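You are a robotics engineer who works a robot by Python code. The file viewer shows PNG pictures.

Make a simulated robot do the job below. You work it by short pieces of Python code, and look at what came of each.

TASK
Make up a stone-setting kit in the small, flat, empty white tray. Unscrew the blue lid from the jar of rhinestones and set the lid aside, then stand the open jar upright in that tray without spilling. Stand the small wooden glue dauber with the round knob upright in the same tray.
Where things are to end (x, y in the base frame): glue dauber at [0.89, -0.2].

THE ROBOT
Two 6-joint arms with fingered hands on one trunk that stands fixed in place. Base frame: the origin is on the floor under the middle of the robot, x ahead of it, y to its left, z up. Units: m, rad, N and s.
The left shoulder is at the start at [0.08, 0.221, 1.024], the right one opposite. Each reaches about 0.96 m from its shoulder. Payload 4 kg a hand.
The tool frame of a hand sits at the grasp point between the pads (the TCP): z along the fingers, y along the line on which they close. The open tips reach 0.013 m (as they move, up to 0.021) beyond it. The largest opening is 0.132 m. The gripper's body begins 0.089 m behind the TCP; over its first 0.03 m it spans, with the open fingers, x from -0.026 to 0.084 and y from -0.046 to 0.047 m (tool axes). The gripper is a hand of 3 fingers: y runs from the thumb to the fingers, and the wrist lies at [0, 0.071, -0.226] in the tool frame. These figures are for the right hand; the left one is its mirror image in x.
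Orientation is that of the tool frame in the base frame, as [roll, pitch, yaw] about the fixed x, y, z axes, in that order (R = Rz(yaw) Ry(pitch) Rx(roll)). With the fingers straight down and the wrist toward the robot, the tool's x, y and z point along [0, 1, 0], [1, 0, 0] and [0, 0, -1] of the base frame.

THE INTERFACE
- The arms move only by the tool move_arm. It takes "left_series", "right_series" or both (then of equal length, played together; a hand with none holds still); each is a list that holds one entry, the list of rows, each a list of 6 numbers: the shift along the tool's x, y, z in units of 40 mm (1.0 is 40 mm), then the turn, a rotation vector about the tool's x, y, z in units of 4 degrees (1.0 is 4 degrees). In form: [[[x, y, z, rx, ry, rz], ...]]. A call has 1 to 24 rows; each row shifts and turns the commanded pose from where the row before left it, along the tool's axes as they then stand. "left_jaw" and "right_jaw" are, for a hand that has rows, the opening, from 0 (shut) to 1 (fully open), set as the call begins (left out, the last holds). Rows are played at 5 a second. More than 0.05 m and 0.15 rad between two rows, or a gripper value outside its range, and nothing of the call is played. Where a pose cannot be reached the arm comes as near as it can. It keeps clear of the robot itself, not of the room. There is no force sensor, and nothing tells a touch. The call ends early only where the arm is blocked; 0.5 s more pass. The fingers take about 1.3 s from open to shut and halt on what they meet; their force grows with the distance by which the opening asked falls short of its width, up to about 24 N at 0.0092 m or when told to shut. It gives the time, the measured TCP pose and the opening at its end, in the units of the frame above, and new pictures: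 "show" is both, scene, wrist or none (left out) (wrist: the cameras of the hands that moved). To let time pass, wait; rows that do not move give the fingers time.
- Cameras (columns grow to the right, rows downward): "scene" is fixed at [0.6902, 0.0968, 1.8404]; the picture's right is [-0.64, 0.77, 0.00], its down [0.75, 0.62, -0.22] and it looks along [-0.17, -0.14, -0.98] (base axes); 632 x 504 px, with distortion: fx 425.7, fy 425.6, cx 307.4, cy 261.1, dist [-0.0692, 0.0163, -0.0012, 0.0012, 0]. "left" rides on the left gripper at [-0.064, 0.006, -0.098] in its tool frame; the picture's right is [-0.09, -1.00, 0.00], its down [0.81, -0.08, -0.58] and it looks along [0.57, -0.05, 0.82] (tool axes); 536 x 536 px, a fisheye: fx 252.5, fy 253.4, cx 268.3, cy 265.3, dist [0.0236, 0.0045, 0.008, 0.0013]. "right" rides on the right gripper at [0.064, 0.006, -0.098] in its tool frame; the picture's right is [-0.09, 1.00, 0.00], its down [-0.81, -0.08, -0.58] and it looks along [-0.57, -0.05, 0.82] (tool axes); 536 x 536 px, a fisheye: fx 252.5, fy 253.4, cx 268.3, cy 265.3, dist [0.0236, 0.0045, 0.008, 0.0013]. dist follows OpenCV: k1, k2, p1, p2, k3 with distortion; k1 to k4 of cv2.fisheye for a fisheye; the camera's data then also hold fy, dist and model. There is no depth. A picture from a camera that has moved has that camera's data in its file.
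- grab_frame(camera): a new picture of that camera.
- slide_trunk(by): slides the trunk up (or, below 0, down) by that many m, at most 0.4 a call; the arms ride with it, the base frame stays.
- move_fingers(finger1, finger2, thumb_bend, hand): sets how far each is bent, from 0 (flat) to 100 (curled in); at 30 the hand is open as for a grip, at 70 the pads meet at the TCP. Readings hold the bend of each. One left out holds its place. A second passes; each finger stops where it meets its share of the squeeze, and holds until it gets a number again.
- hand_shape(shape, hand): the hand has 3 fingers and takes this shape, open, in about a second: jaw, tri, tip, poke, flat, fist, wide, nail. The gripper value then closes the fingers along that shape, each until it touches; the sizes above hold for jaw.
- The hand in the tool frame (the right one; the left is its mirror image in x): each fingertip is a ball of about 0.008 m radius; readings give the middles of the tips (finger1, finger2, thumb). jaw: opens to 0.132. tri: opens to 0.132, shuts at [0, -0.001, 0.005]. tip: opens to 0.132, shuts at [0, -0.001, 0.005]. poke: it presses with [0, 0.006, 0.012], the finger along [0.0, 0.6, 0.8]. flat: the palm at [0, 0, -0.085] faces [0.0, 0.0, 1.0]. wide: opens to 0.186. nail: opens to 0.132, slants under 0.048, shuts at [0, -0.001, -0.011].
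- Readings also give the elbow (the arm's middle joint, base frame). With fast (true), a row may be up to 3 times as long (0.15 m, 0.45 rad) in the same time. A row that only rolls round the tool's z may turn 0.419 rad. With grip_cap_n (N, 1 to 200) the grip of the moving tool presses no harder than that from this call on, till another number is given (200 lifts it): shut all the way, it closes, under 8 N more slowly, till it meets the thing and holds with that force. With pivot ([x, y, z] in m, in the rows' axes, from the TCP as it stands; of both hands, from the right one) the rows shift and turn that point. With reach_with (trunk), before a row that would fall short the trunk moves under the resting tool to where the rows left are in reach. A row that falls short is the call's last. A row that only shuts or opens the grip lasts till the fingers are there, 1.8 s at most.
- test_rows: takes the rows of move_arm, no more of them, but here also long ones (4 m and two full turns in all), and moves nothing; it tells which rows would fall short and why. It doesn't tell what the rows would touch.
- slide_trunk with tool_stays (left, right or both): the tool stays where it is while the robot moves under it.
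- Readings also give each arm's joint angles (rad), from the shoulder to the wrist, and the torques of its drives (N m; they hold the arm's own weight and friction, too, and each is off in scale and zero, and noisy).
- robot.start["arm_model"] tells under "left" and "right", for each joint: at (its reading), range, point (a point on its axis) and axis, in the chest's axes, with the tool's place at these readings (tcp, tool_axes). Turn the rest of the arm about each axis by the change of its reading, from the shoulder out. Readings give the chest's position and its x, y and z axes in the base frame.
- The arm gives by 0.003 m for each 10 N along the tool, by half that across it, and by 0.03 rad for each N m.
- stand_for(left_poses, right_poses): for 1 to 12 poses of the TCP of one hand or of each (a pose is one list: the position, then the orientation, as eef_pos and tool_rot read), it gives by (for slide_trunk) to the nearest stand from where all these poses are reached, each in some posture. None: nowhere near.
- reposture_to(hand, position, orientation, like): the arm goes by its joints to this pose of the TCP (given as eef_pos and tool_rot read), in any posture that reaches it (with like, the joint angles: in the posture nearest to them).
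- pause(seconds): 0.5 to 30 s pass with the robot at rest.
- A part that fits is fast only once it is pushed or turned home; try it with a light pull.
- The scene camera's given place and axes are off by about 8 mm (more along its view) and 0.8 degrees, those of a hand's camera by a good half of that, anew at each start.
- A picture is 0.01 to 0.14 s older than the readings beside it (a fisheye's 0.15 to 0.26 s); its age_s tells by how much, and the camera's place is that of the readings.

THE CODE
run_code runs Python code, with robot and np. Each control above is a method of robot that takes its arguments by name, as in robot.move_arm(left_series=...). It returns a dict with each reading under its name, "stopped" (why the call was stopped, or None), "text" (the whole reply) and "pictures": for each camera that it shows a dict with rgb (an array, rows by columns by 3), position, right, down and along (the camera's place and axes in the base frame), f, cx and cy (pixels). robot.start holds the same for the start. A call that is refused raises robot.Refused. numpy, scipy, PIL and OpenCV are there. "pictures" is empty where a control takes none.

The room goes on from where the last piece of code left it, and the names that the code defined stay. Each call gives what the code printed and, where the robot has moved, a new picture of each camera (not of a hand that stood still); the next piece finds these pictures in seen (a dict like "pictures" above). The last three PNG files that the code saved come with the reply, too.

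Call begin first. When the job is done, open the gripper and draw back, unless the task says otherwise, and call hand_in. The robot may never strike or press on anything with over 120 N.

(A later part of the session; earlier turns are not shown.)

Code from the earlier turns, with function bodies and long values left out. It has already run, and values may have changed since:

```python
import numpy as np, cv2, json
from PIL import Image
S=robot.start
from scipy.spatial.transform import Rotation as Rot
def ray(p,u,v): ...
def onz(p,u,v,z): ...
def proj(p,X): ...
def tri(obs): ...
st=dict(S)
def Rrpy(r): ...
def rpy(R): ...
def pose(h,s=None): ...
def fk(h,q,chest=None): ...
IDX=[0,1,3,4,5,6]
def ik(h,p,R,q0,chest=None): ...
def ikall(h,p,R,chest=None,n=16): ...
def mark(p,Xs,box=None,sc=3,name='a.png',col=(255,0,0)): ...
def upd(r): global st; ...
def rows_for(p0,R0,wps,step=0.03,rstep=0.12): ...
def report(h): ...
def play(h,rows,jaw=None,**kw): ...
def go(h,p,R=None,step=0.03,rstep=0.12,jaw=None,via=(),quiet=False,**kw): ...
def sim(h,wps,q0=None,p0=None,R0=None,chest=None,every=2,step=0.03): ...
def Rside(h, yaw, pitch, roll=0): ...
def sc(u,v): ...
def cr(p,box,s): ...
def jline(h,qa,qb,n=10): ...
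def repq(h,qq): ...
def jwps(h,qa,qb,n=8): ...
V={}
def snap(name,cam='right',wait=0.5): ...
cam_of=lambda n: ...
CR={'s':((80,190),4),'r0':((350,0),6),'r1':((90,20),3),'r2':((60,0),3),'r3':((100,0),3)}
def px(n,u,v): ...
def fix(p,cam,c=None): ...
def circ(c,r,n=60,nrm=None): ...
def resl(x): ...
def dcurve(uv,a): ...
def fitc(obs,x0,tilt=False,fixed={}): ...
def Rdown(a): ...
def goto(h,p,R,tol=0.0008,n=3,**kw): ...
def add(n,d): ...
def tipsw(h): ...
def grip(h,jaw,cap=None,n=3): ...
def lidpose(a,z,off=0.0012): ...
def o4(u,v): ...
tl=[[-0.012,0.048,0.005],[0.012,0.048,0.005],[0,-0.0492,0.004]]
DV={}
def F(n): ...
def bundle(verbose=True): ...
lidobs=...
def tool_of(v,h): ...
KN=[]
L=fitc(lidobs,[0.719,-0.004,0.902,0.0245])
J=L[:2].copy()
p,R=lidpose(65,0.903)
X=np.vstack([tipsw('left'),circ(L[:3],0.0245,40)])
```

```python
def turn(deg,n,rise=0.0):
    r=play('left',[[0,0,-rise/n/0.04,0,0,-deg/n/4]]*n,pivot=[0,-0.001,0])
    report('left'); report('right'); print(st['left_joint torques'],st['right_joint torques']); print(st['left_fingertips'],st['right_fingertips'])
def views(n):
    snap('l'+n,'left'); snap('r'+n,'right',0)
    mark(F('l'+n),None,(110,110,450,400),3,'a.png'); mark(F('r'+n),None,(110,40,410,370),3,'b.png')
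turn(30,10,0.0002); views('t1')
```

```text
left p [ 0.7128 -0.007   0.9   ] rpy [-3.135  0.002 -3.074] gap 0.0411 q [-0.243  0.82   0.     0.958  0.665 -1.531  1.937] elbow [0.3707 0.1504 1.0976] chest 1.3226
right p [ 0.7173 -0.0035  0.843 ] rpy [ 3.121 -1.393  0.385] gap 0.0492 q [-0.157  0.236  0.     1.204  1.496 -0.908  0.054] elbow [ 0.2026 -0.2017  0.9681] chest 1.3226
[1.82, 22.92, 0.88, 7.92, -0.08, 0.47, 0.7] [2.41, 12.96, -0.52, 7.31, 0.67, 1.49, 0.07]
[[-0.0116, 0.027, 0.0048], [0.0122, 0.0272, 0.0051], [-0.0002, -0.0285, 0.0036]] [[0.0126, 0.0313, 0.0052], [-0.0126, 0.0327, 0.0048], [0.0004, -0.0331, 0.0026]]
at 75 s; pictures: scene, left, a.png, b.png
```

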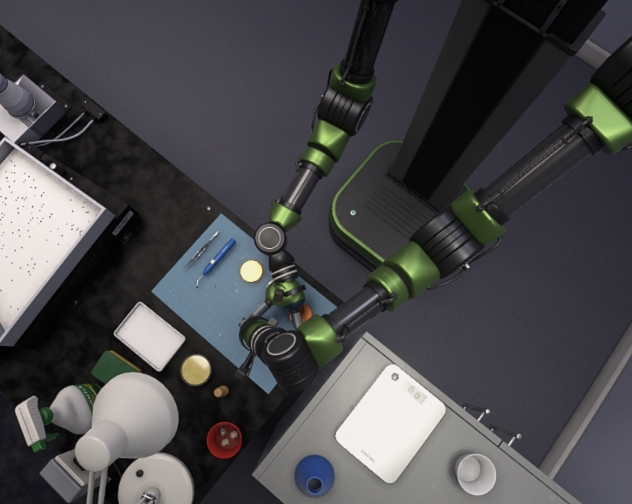

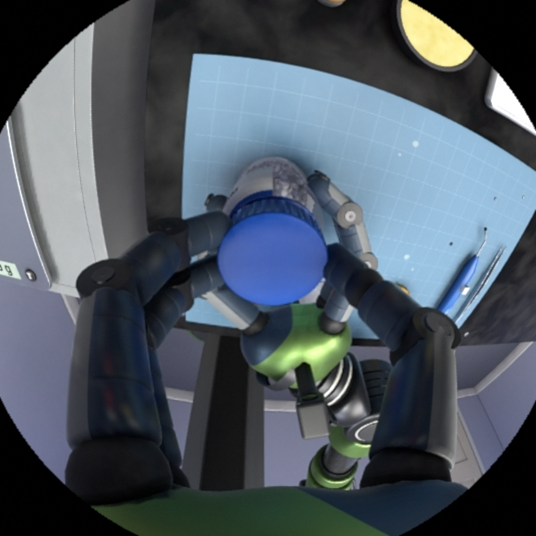

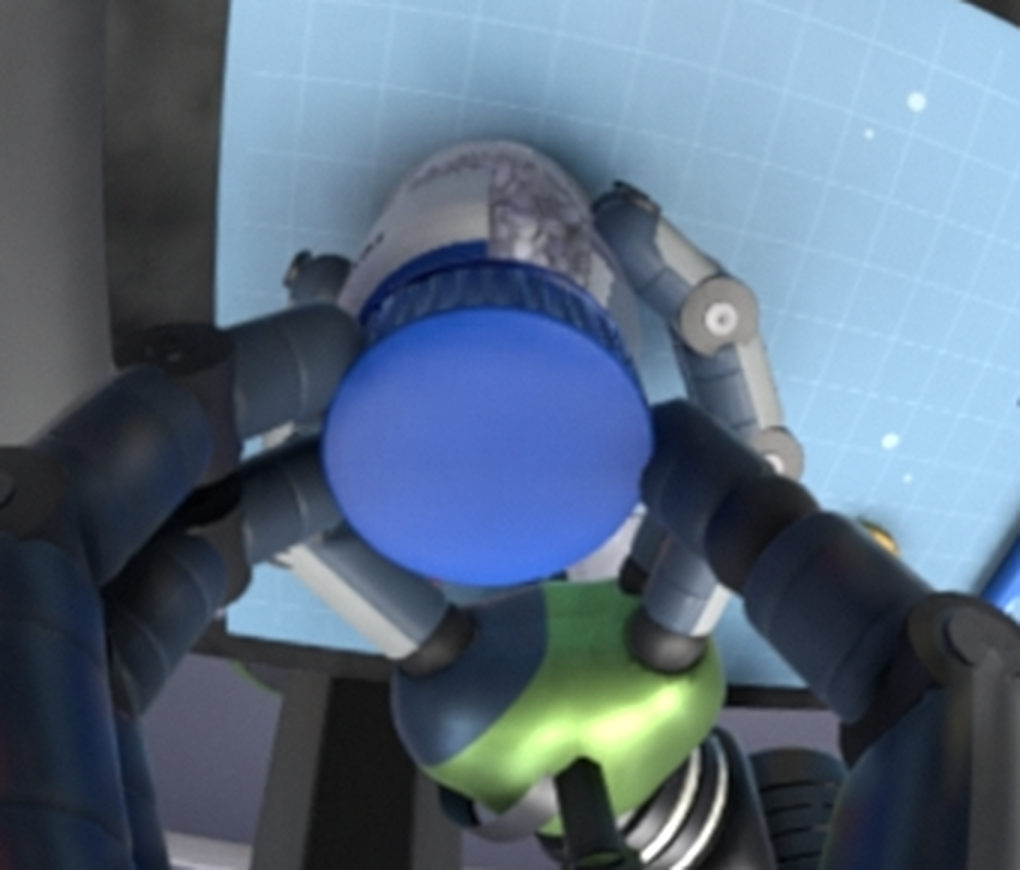

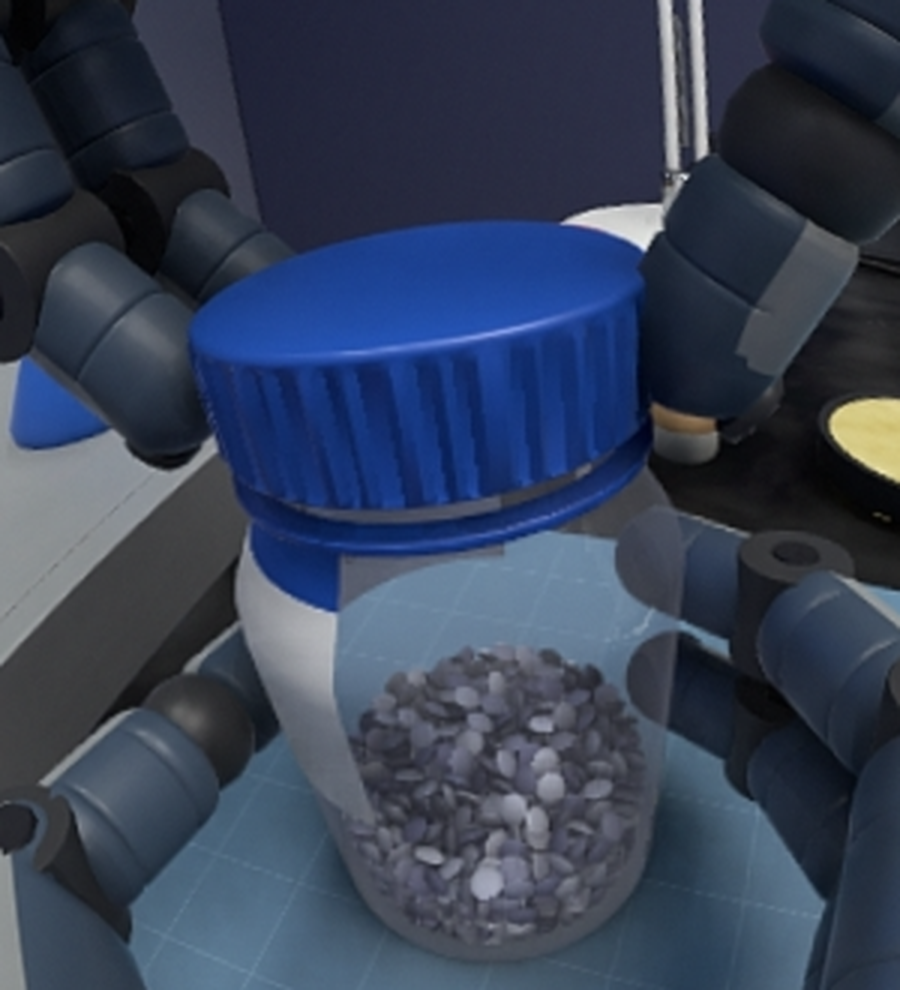

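```python
def side(ns,box,sc,name):
    ims=[np.array(Image.fromarray(V[n]['rgb']).crop(box).resize(((box[2]-box[0])*sc,(box[3]-box[1])*sc),Image.LANCZOS)) for n in ns]
    im=np.vstack(ims).astype(float); im=np.clip((im/255)**0.7*255,0,255).astype(np.uint8); Image.fromarray(im).save(name)
side(['l7','lt1'],(200,150,350,250),7,'a.png'); side(['r10','rt1'],(160,120,350,260),5,'b.png')
```

```text
at 75 s; pictures: a.png, b.png
```

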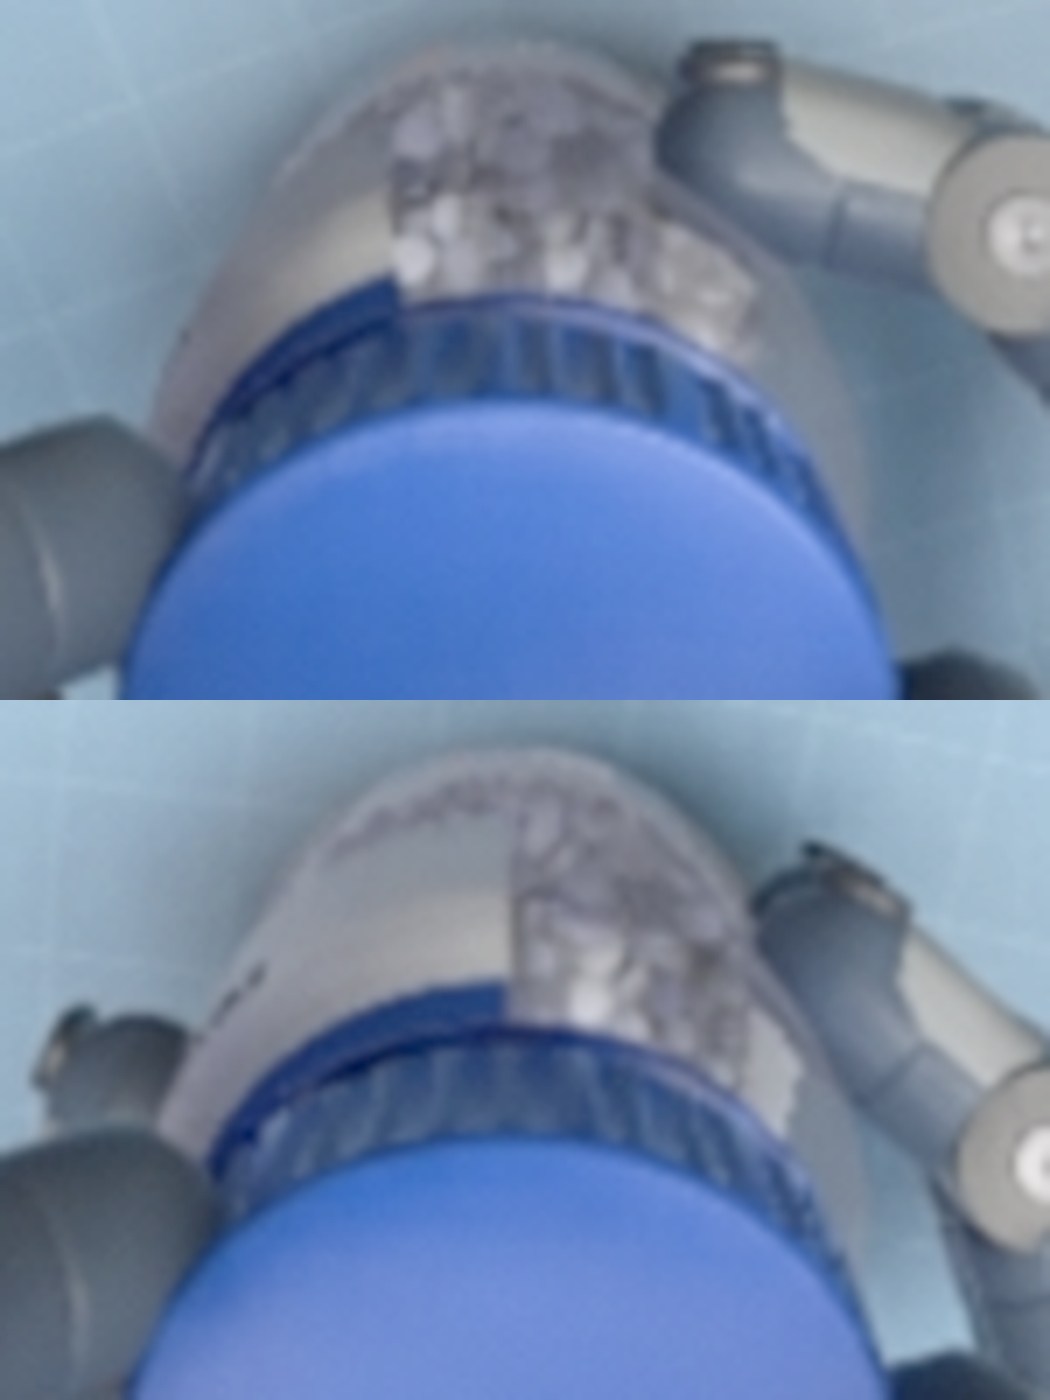

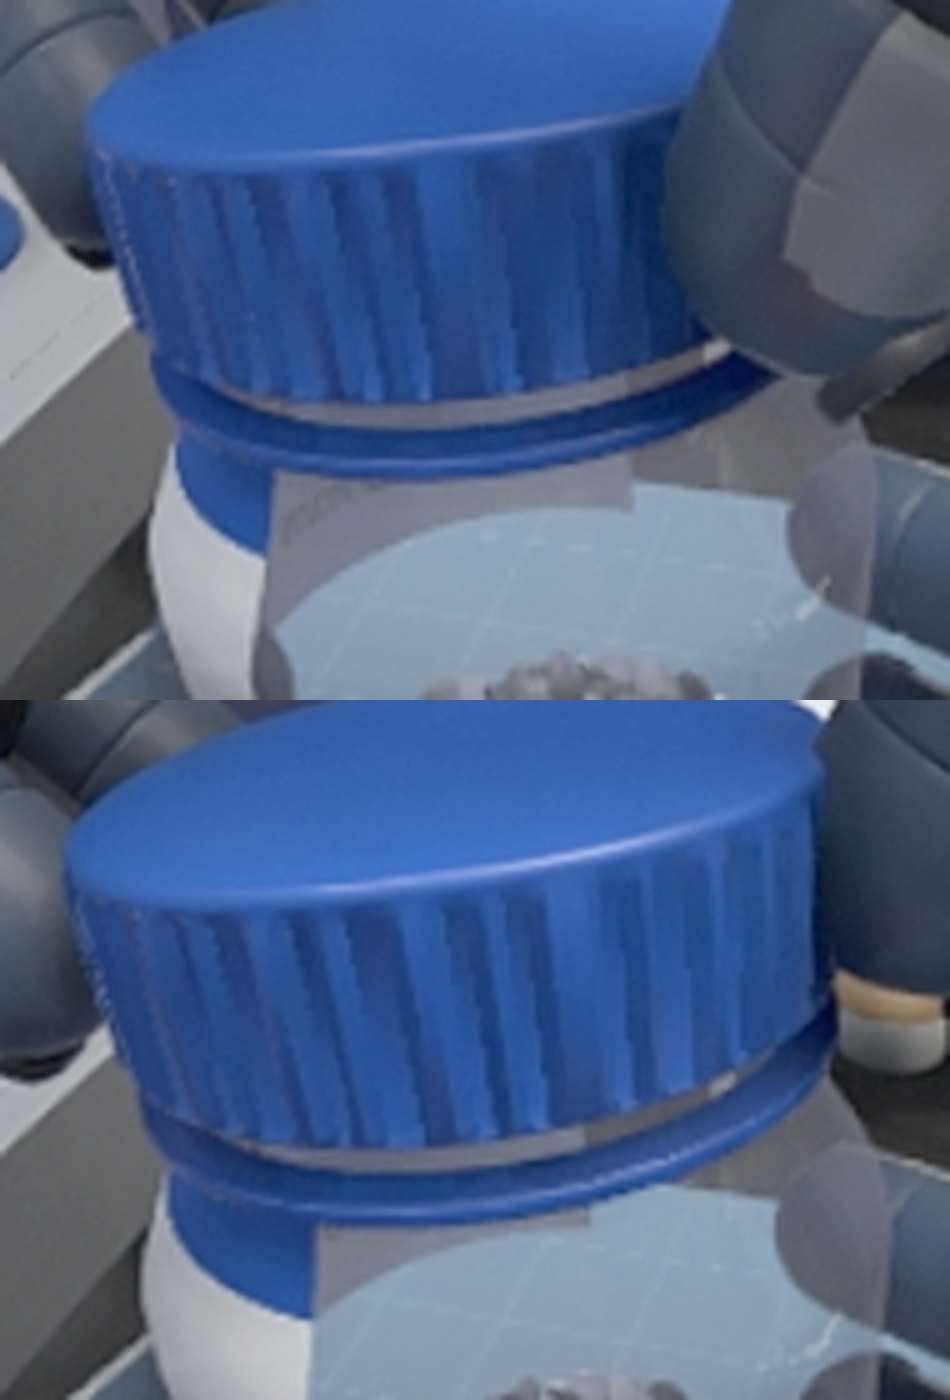

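```python
def bluemask(img):
    a=img.astype(float); return (a[...,2]>1.9*a[...,0]+8)&(a[...,2]>1.45*a[...,1])&(a[...,2]>45)
def unwrap(p,c,r,z0,z1,az=(100,300),da=0.25,nz=30):
    A=np.radians(np.arange(az[0],az[1],da)); Zs=np.linspace(z1,z0,nz)
    X=np.array([[c[0]+r*np.cos(a),c[1]+r*np.sin(a),z] for z in Zs for a in A])
    uv=proj(p,X).reshape(nz,len(A),2).astype(np.float32)
    return cv2.remap(p['rgb'],uv[...,0],uv[...,1],cv2.INTER_CUBIC)
CR['rt1']=((110,40),3); CR['lt1']=((110,110),3); CR['r10']=((100,0),4); CR['l7']=((110,150),3)
La=fitc({'r10':[(312,578),(345,603),(420,613),(520,610),(640,597),(760,570),(800,454),(700,446),(560,457),(420,492)],'l7':[(320,315),(345,395),(410,444),(490,458),(570,440),(655,305),(625,230),(560,185),(490,174),(400,198),(345,250)]},[*J,0.903,0.0245])
Lb=fitc({'rt1':[(190,332),(220,357),(300,364),(400,353),(520,329),(610,302),(600,231),(510,220),(400,229),(280,265)],'lt1':[(322,445),(345,520),(410,572),(485,586),(570,566),(653,430),(625,365),(560,320),(485,307),(400,328),(345,380)]},[*J,0.903,0.0245])
ims=[]
for n,Lx in (('r10',La),('rt1',Lb)):
    ims.append(unwrap(F(n),Lx,0.0248,Lx[2]-0.015,Lx[2]-0.002,nz=60)); ims.append(unwrap(F(n),Lx,0.0285,0.845,0.868,nz=60))
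im=np.vstack(ims).astype(float); im=np.clip((im/160)**0.8*255,0,255).astype(np.uint8)
Image.fromarray(im).resize((1600,720)).save('a.png')
def wrench(h,tq0,tq1,c):
    _,_,pt,ax=fk(h,st[h+'_joint angles'])
    Jm=np.array([np.r_[np.cross(ax[i],c-pt[i]),ax[i]] for i in IDX]); d=(np.array(tq1)-np.array(tq0))[IDX]
    W=np.diag(1/np.array([.3,.8,.4,.1,.1,.06])); Pn=np.diag(1/np.array([10,10,10,.3,.3,2]))
    return np.linalg.lstsq(np.vstack([W@Jm,Pn]),np.r_[W@d,np.zeros(6)],rcond=None)[0]
TQR0=[0.33, 13.24, -0.52, 7.73, 0.66, 0.29, -0.13]
print('right wrench',wrench('right',TQR0,st['right_joint torques'],np.array([*J,0.88])))
```

```text
[ 0.7168 -0.0049  0.9045  0.0244] [0.5 0.6 0.4 0.  0.5 2.4 1.5 0.9 0.4 0.2 0.  0.3 0.  0.4 0.1 0.1 0.9 1.  0.4 0.3 1.2]
[ 0.713  -0.0042  0.9036  0.0243] [2.7 0.8 1.4 0.3 1.  0.6 1.3 0.6 0.4 2.6 0.8 1.1 1.3 0.8 0.3 0.3 0.2 0.2 0.  0.7 0.1]
right wrench [ 1.4521 -2.6102 -0.6604  0.0554 -0.0497 -0.4365]
at 75 s; pictures: a.png
```

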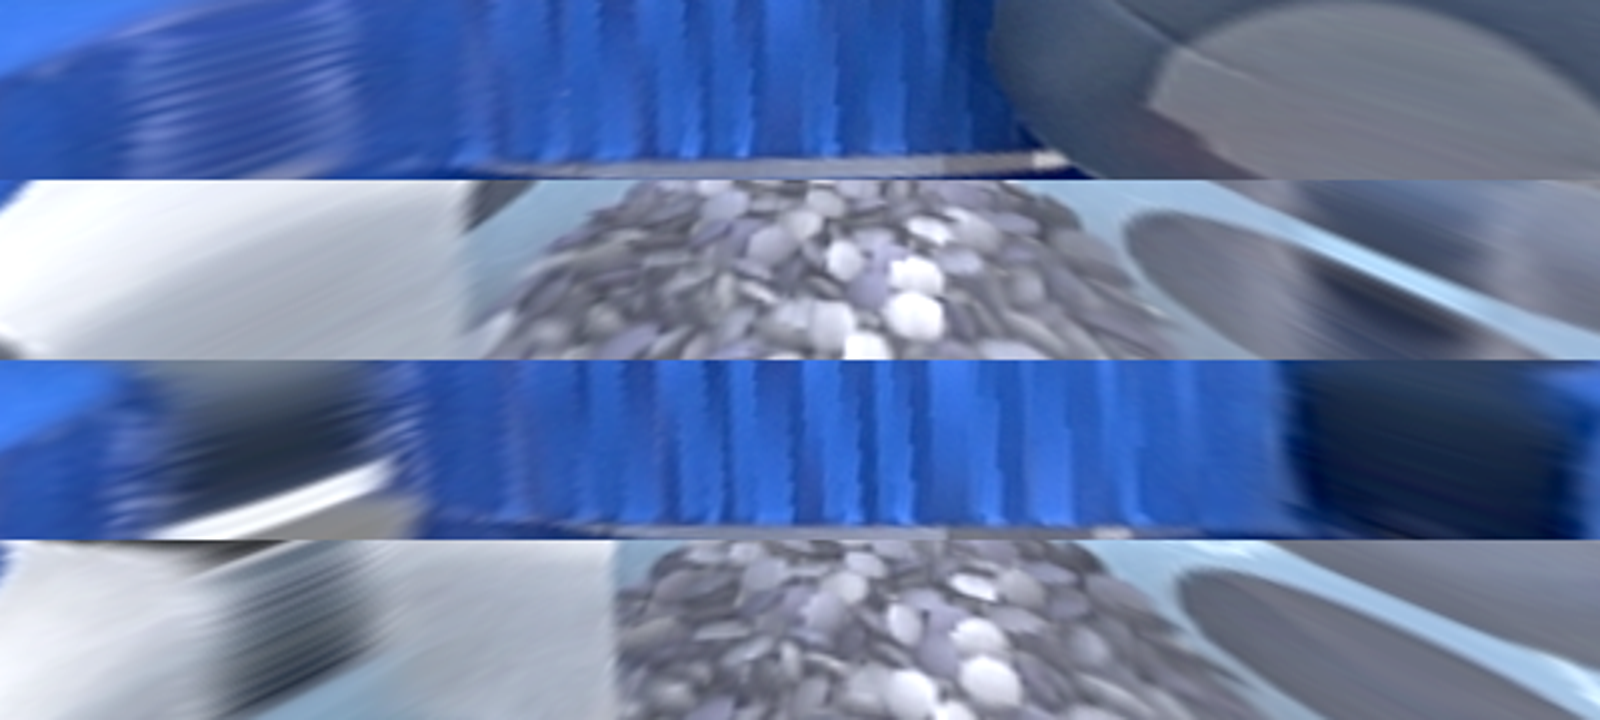

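```python
turn(20,6,0.0002); views('t2')
side(['rt1','rt2'],(160,120,350,260),5,'c.png')
```

```text
left p [ 0.7128 -0.0071  0.9002] rpy [-3.138  0.    -2.707] gap 0.0409 q [-0.264  0.744  0.     1.103  0.527 -1.375  2.29 ] elbow [0.3537 0.1506 1.0732] chest 1.3236
right p [ 0.7181 -0.0039  0.8429] rpy [ 3.126 -1.39   0.364] gap 0.049 q [-0.164  0.23   0.     1.211  1.497 -0.88   0.059] elbow [ 0.2005 -0.1987  0.9652] chest 1.3236
[0.19, 21.55, 0.78, 7.76, 0.13, 0.53, 0.0] [0.56, 13.94, -0.38, 7.82, 0.77, 0.65, -0.21]
[[-0.0116, 0.027, 0.0048], [0.0122, 0.0272, 0.0051], [-0.0002, -0.0285, 0.0036]] [[0.0121, 0.0295, 0.0044], [-0.0126, 0.0323, 0.0039], [0.0004, -0.0331, 0.0026]]
at 77 s; pictures: scene, left, a.png, b.png, c.png
```

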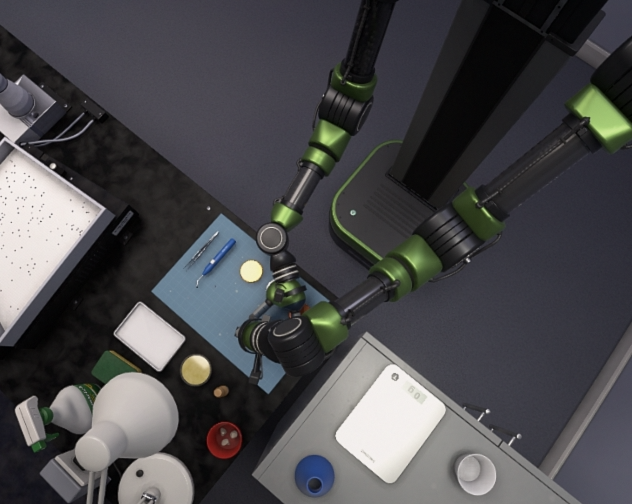

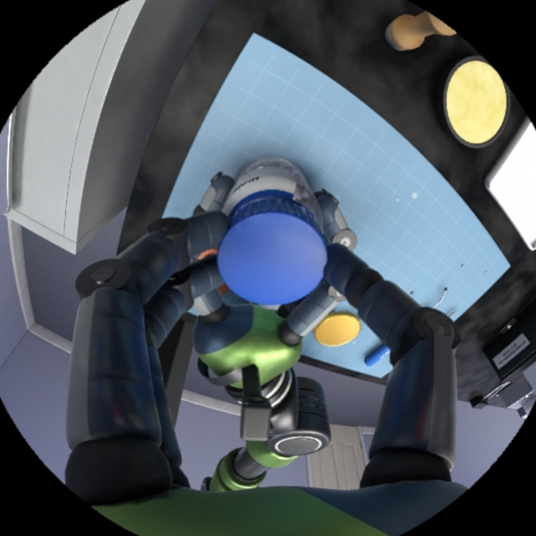

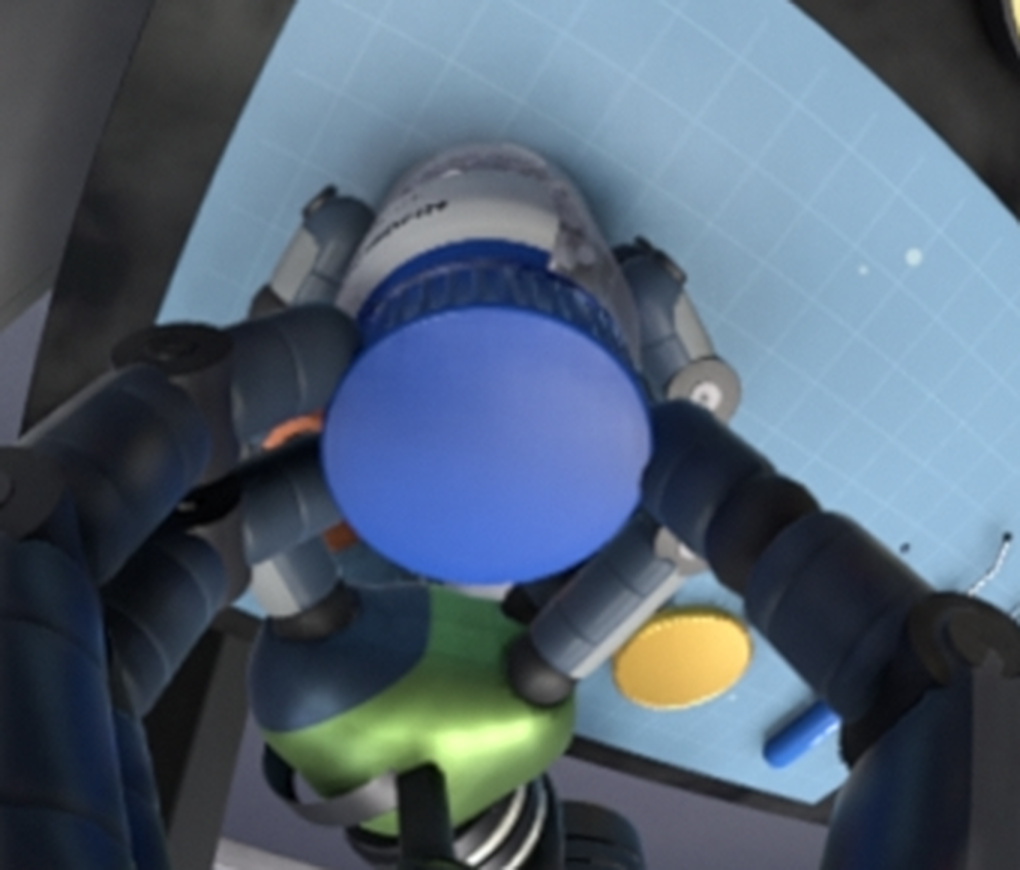

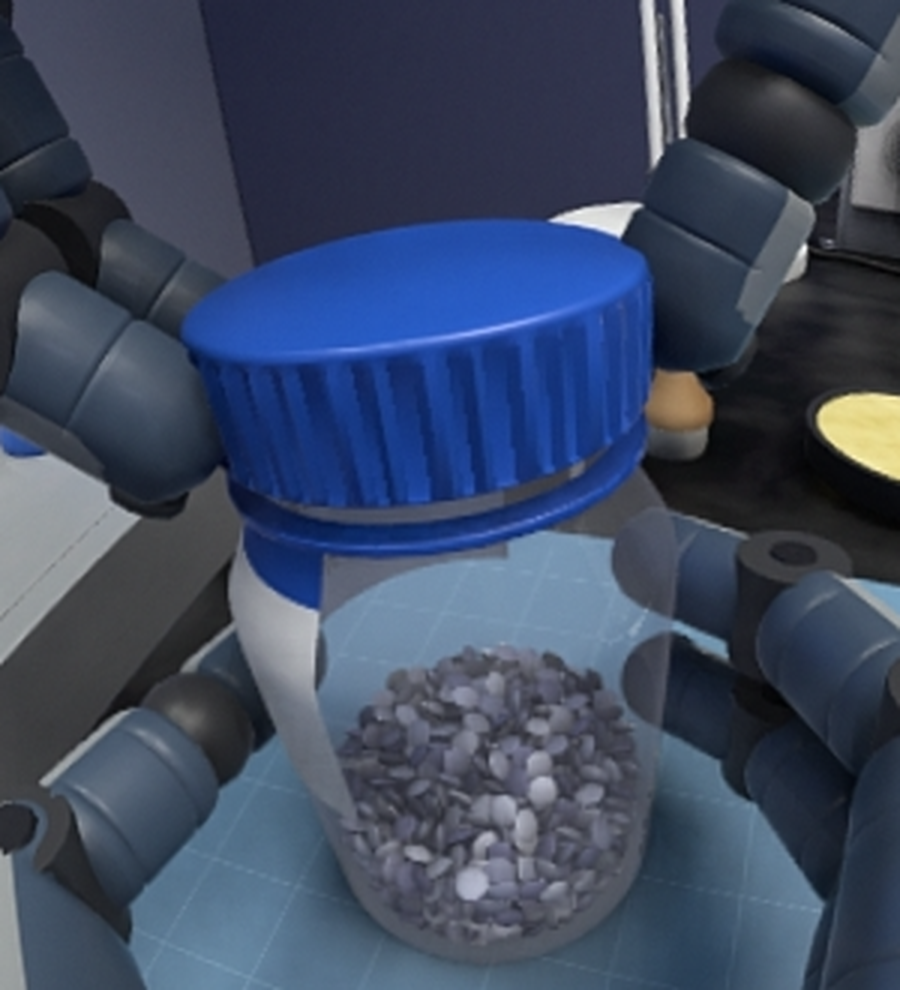

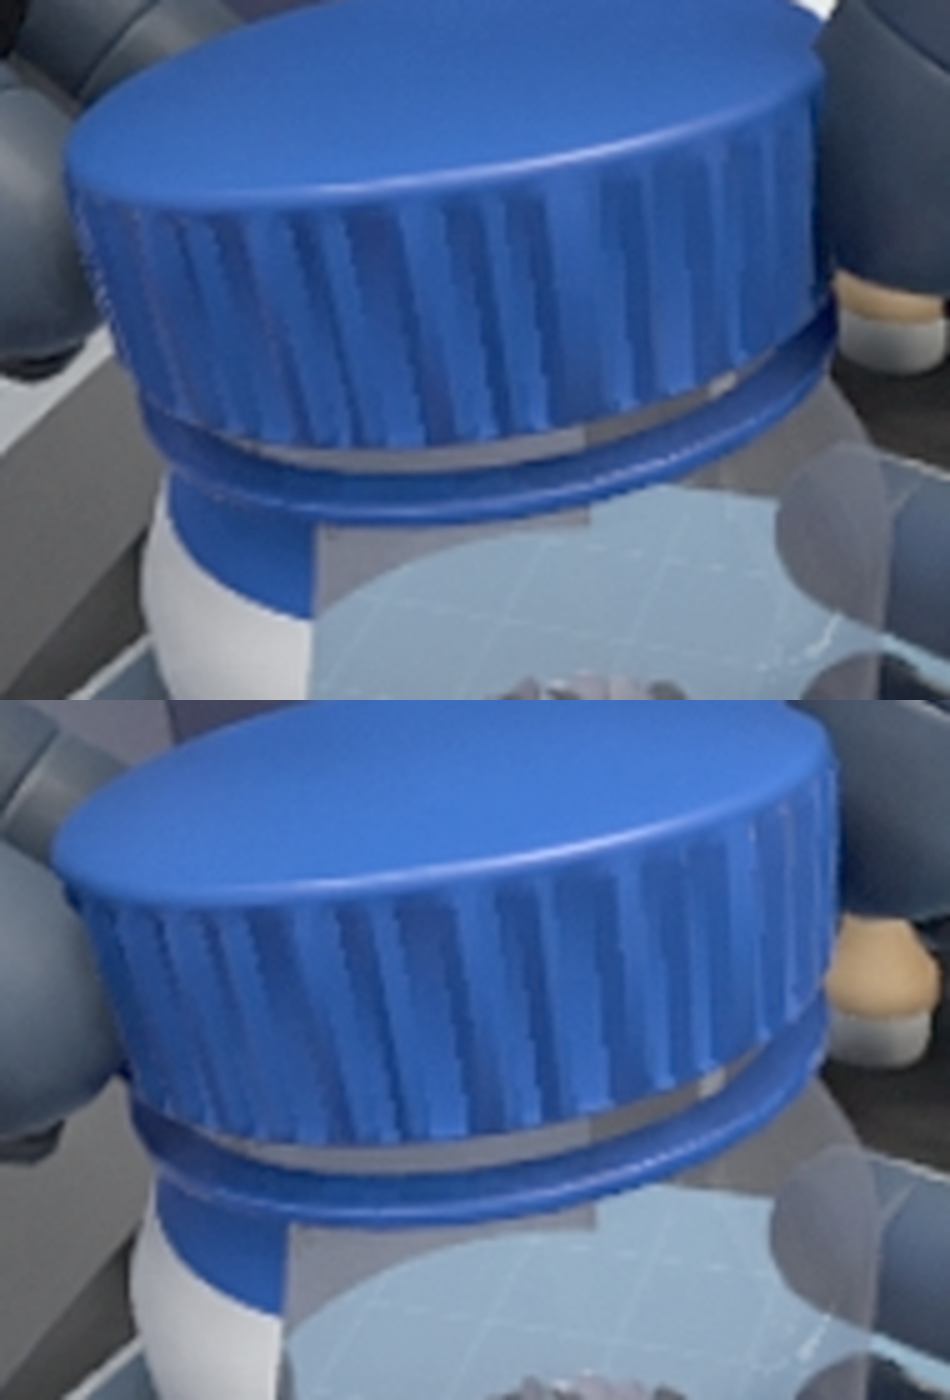

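```python
turn(32,8,0.0004); views('t3')
side(['rt2','rt3'],(160,120,350,260),5,'c.png')
```

```text
left p [ 0.7132 -0.0054  0.9021] rpy [-3.136  0.002 -2.147] gap 0.0409 q [-0.318  0.672  0.     1.23   0.175 -1.216  2.882] elbow [0.3292 0.1365 1.0543] chest 1.3236
right p [ 0.7186 -0.0039  0.843 ] rpy [ 3.13  -1.392  0.357] gap 0.049 q [-0.164  0.23   0.     1.211  1.499 -0.88   0.058] elbow [ 0.2005 -0.1987  0.9652] chest 1.3236
[0.31, 21.26, 0.77, 8.3, -0.2, 0.89, -0.09] [0.6, 14.03, -0.5, 7.55, 0.67, 0.26, -0.18]
[[-0.0116, 0.027, 0.0048], [0.0122, 0.0272, 0.0051], [-0.0002, -0.0285, 0.0036]] [[0.0121, 0.0295, 0.0044], [-0.0128, 0.0316, 0.0047], [-0.0009, -0.0324, 0.0046]]
at 80 s; pictures: scene, left, a.png, b.png, c.png
```

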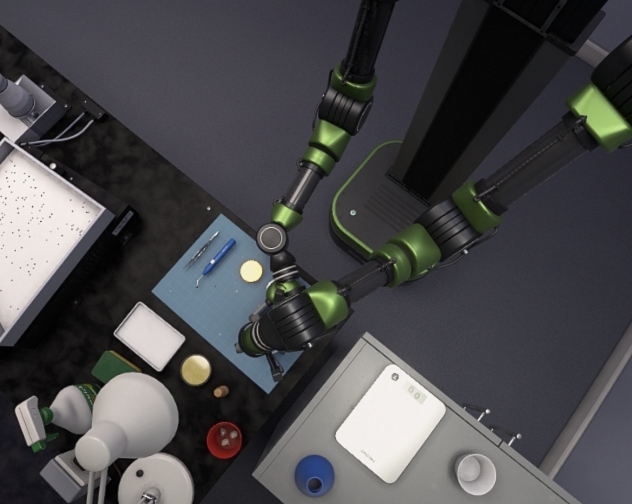

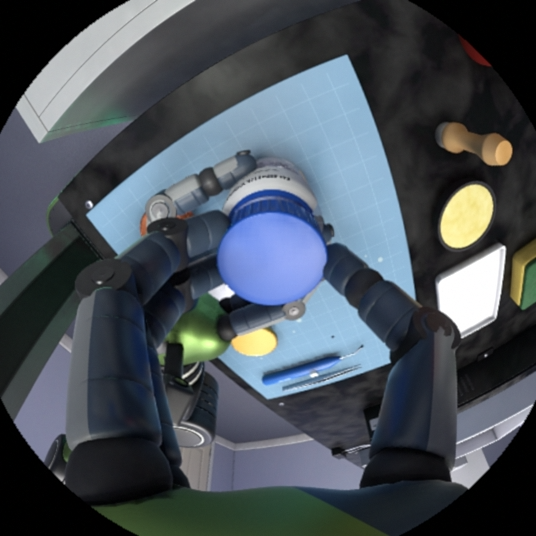

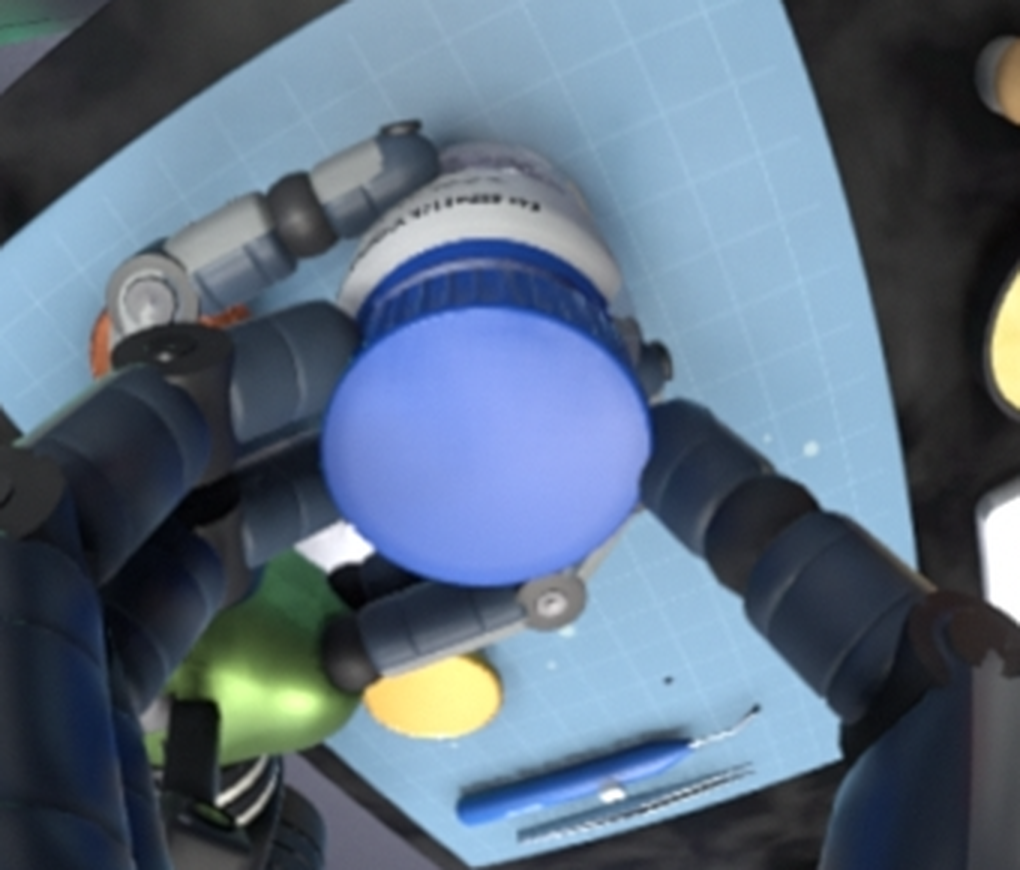

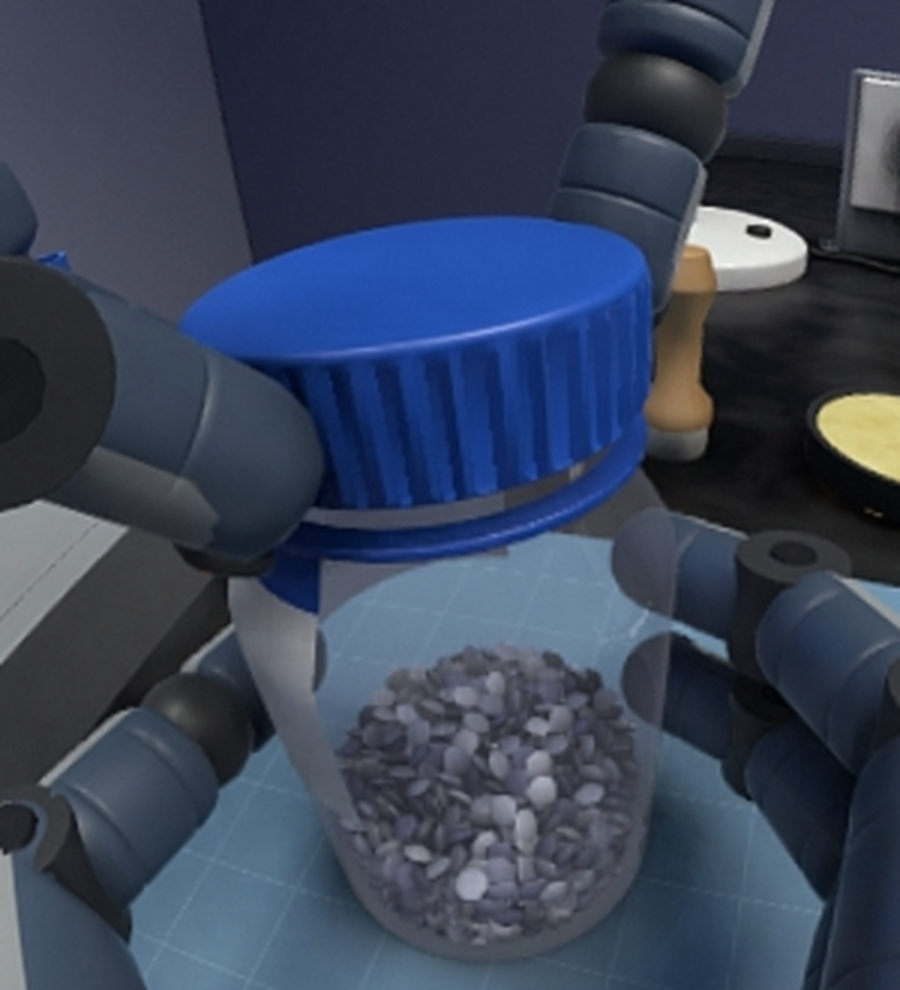

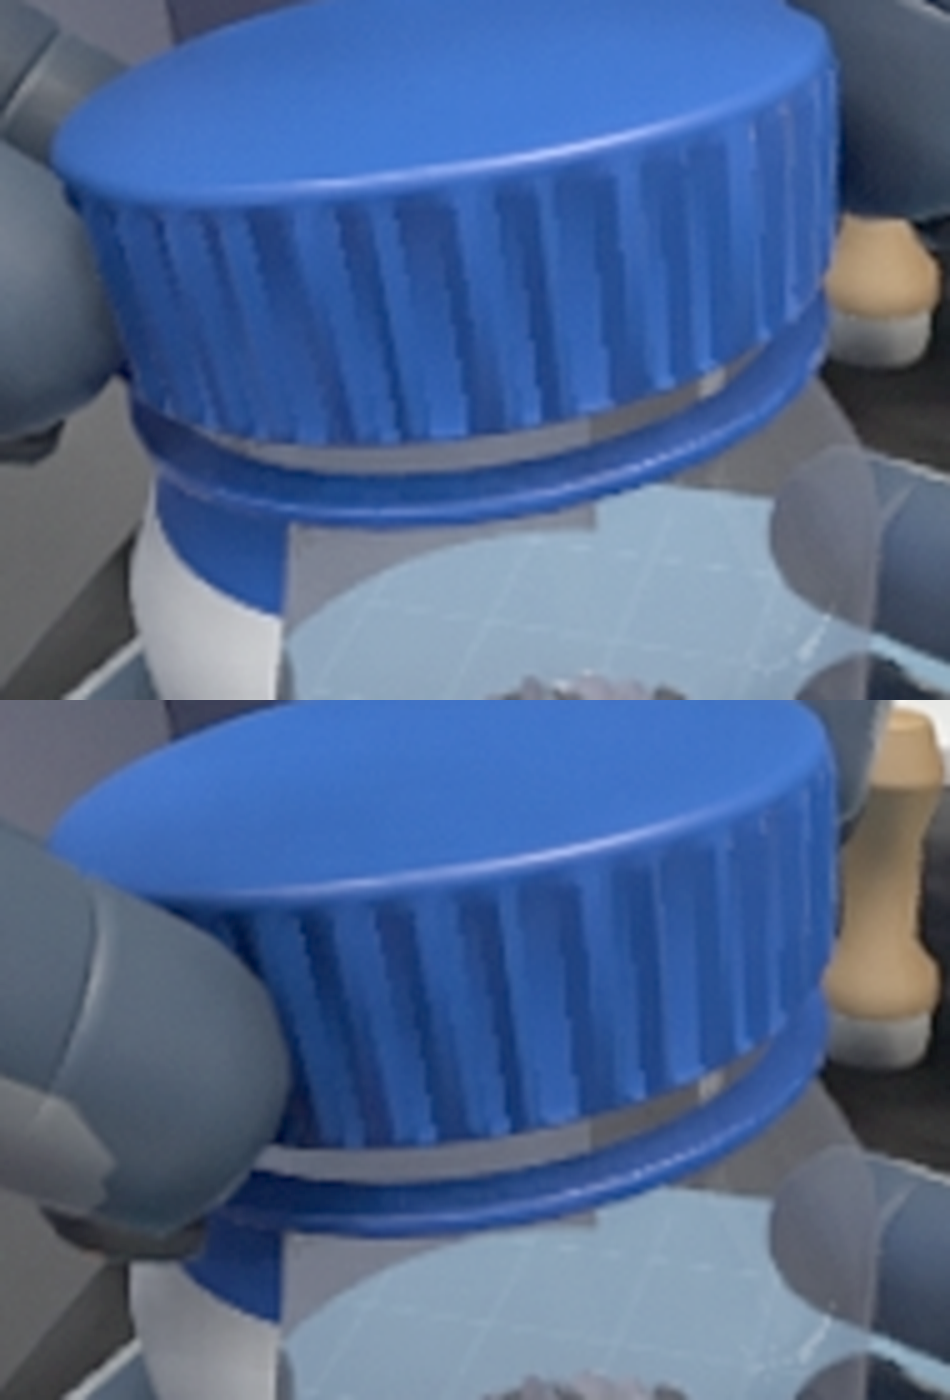

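```python
def stroke(deg=80,up=0.0,rise=0.0007,cap=12):
    grip('left',0.44,None,4)
    play('left',[[0,0,-up/14/0.04,0,0,deg/14/4]]*14,pivot=[0,-0.001,0]); report('left')
    grip('left',0.0,cap,5)
    turn(deg,14,rise)
stroke(); views('t4'); side(['rt3','rt4'],(160,100,350,240),5,'c.png')
```

```text
left gap 0.058 tips [[-0.0112, 0.0377, 0.0052], [0.0114, 0.037, 0.005], [0.0004, -0.0379, 0.0034]] bend [53.0, 53.0, 52.0] p [0.7127, -0.0055, 0.9015]
left p [ 0.715  -0.0064  0.9026] rpy [-3.138  0.009  2.745] gap 0.058 q [-0.239  0.983  0.     0.649  0.7   -1.71   1.482] elbow [0.3988 0.1425 1.1479] chest 1.323
left gap 0.0415 tips [[-0.0117, 0.0252, 0.0051], [0.0121, 0.027, 0.0052], [-0.0002, -0.0327, 0.0042]] bend [60.0, 59.0, 56.0] p [0.7151, -0.006, 0.9024]
left p [ 0.7135 -0.0047  0.9021] rpy [-3.141 -0.004 -2.146] gap 0.0413 q [-0.316  0.674  0.     1.23   0.18  -1.223  2.882] elbow [0.3258 0.14   1.0532] chest 1.323
right p [ 0.7193 -0.0055  0.8433] rpy [-3.117 -1.39   0.322] gap 0.0488 q [-0.162  0.23   0.     1.21   1.504 -0.881  0.056] elbow [ 0.1987 -0.2013  0.9657] chest 1.323
[-2.17, 22.46, 0.8, 7.74, 0.7, 1.04, 0.24] [-2.0, 14.06, -0.38, 7.54, 0.67, -0.61, -0.3]
[[-0.0117, 0.0252, 0.0051], [0.0121, 0.027, 0.0052], [-0.0002, -0.0327, 0.0042]] [[0.0123, 0.0305, 0.005], [-0.0123, 0.0322, 0.0036], [-0.0009, -0.0324, 0.0046]]
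at 90 s; pictures: scene, a.png, b.png, c.png
```

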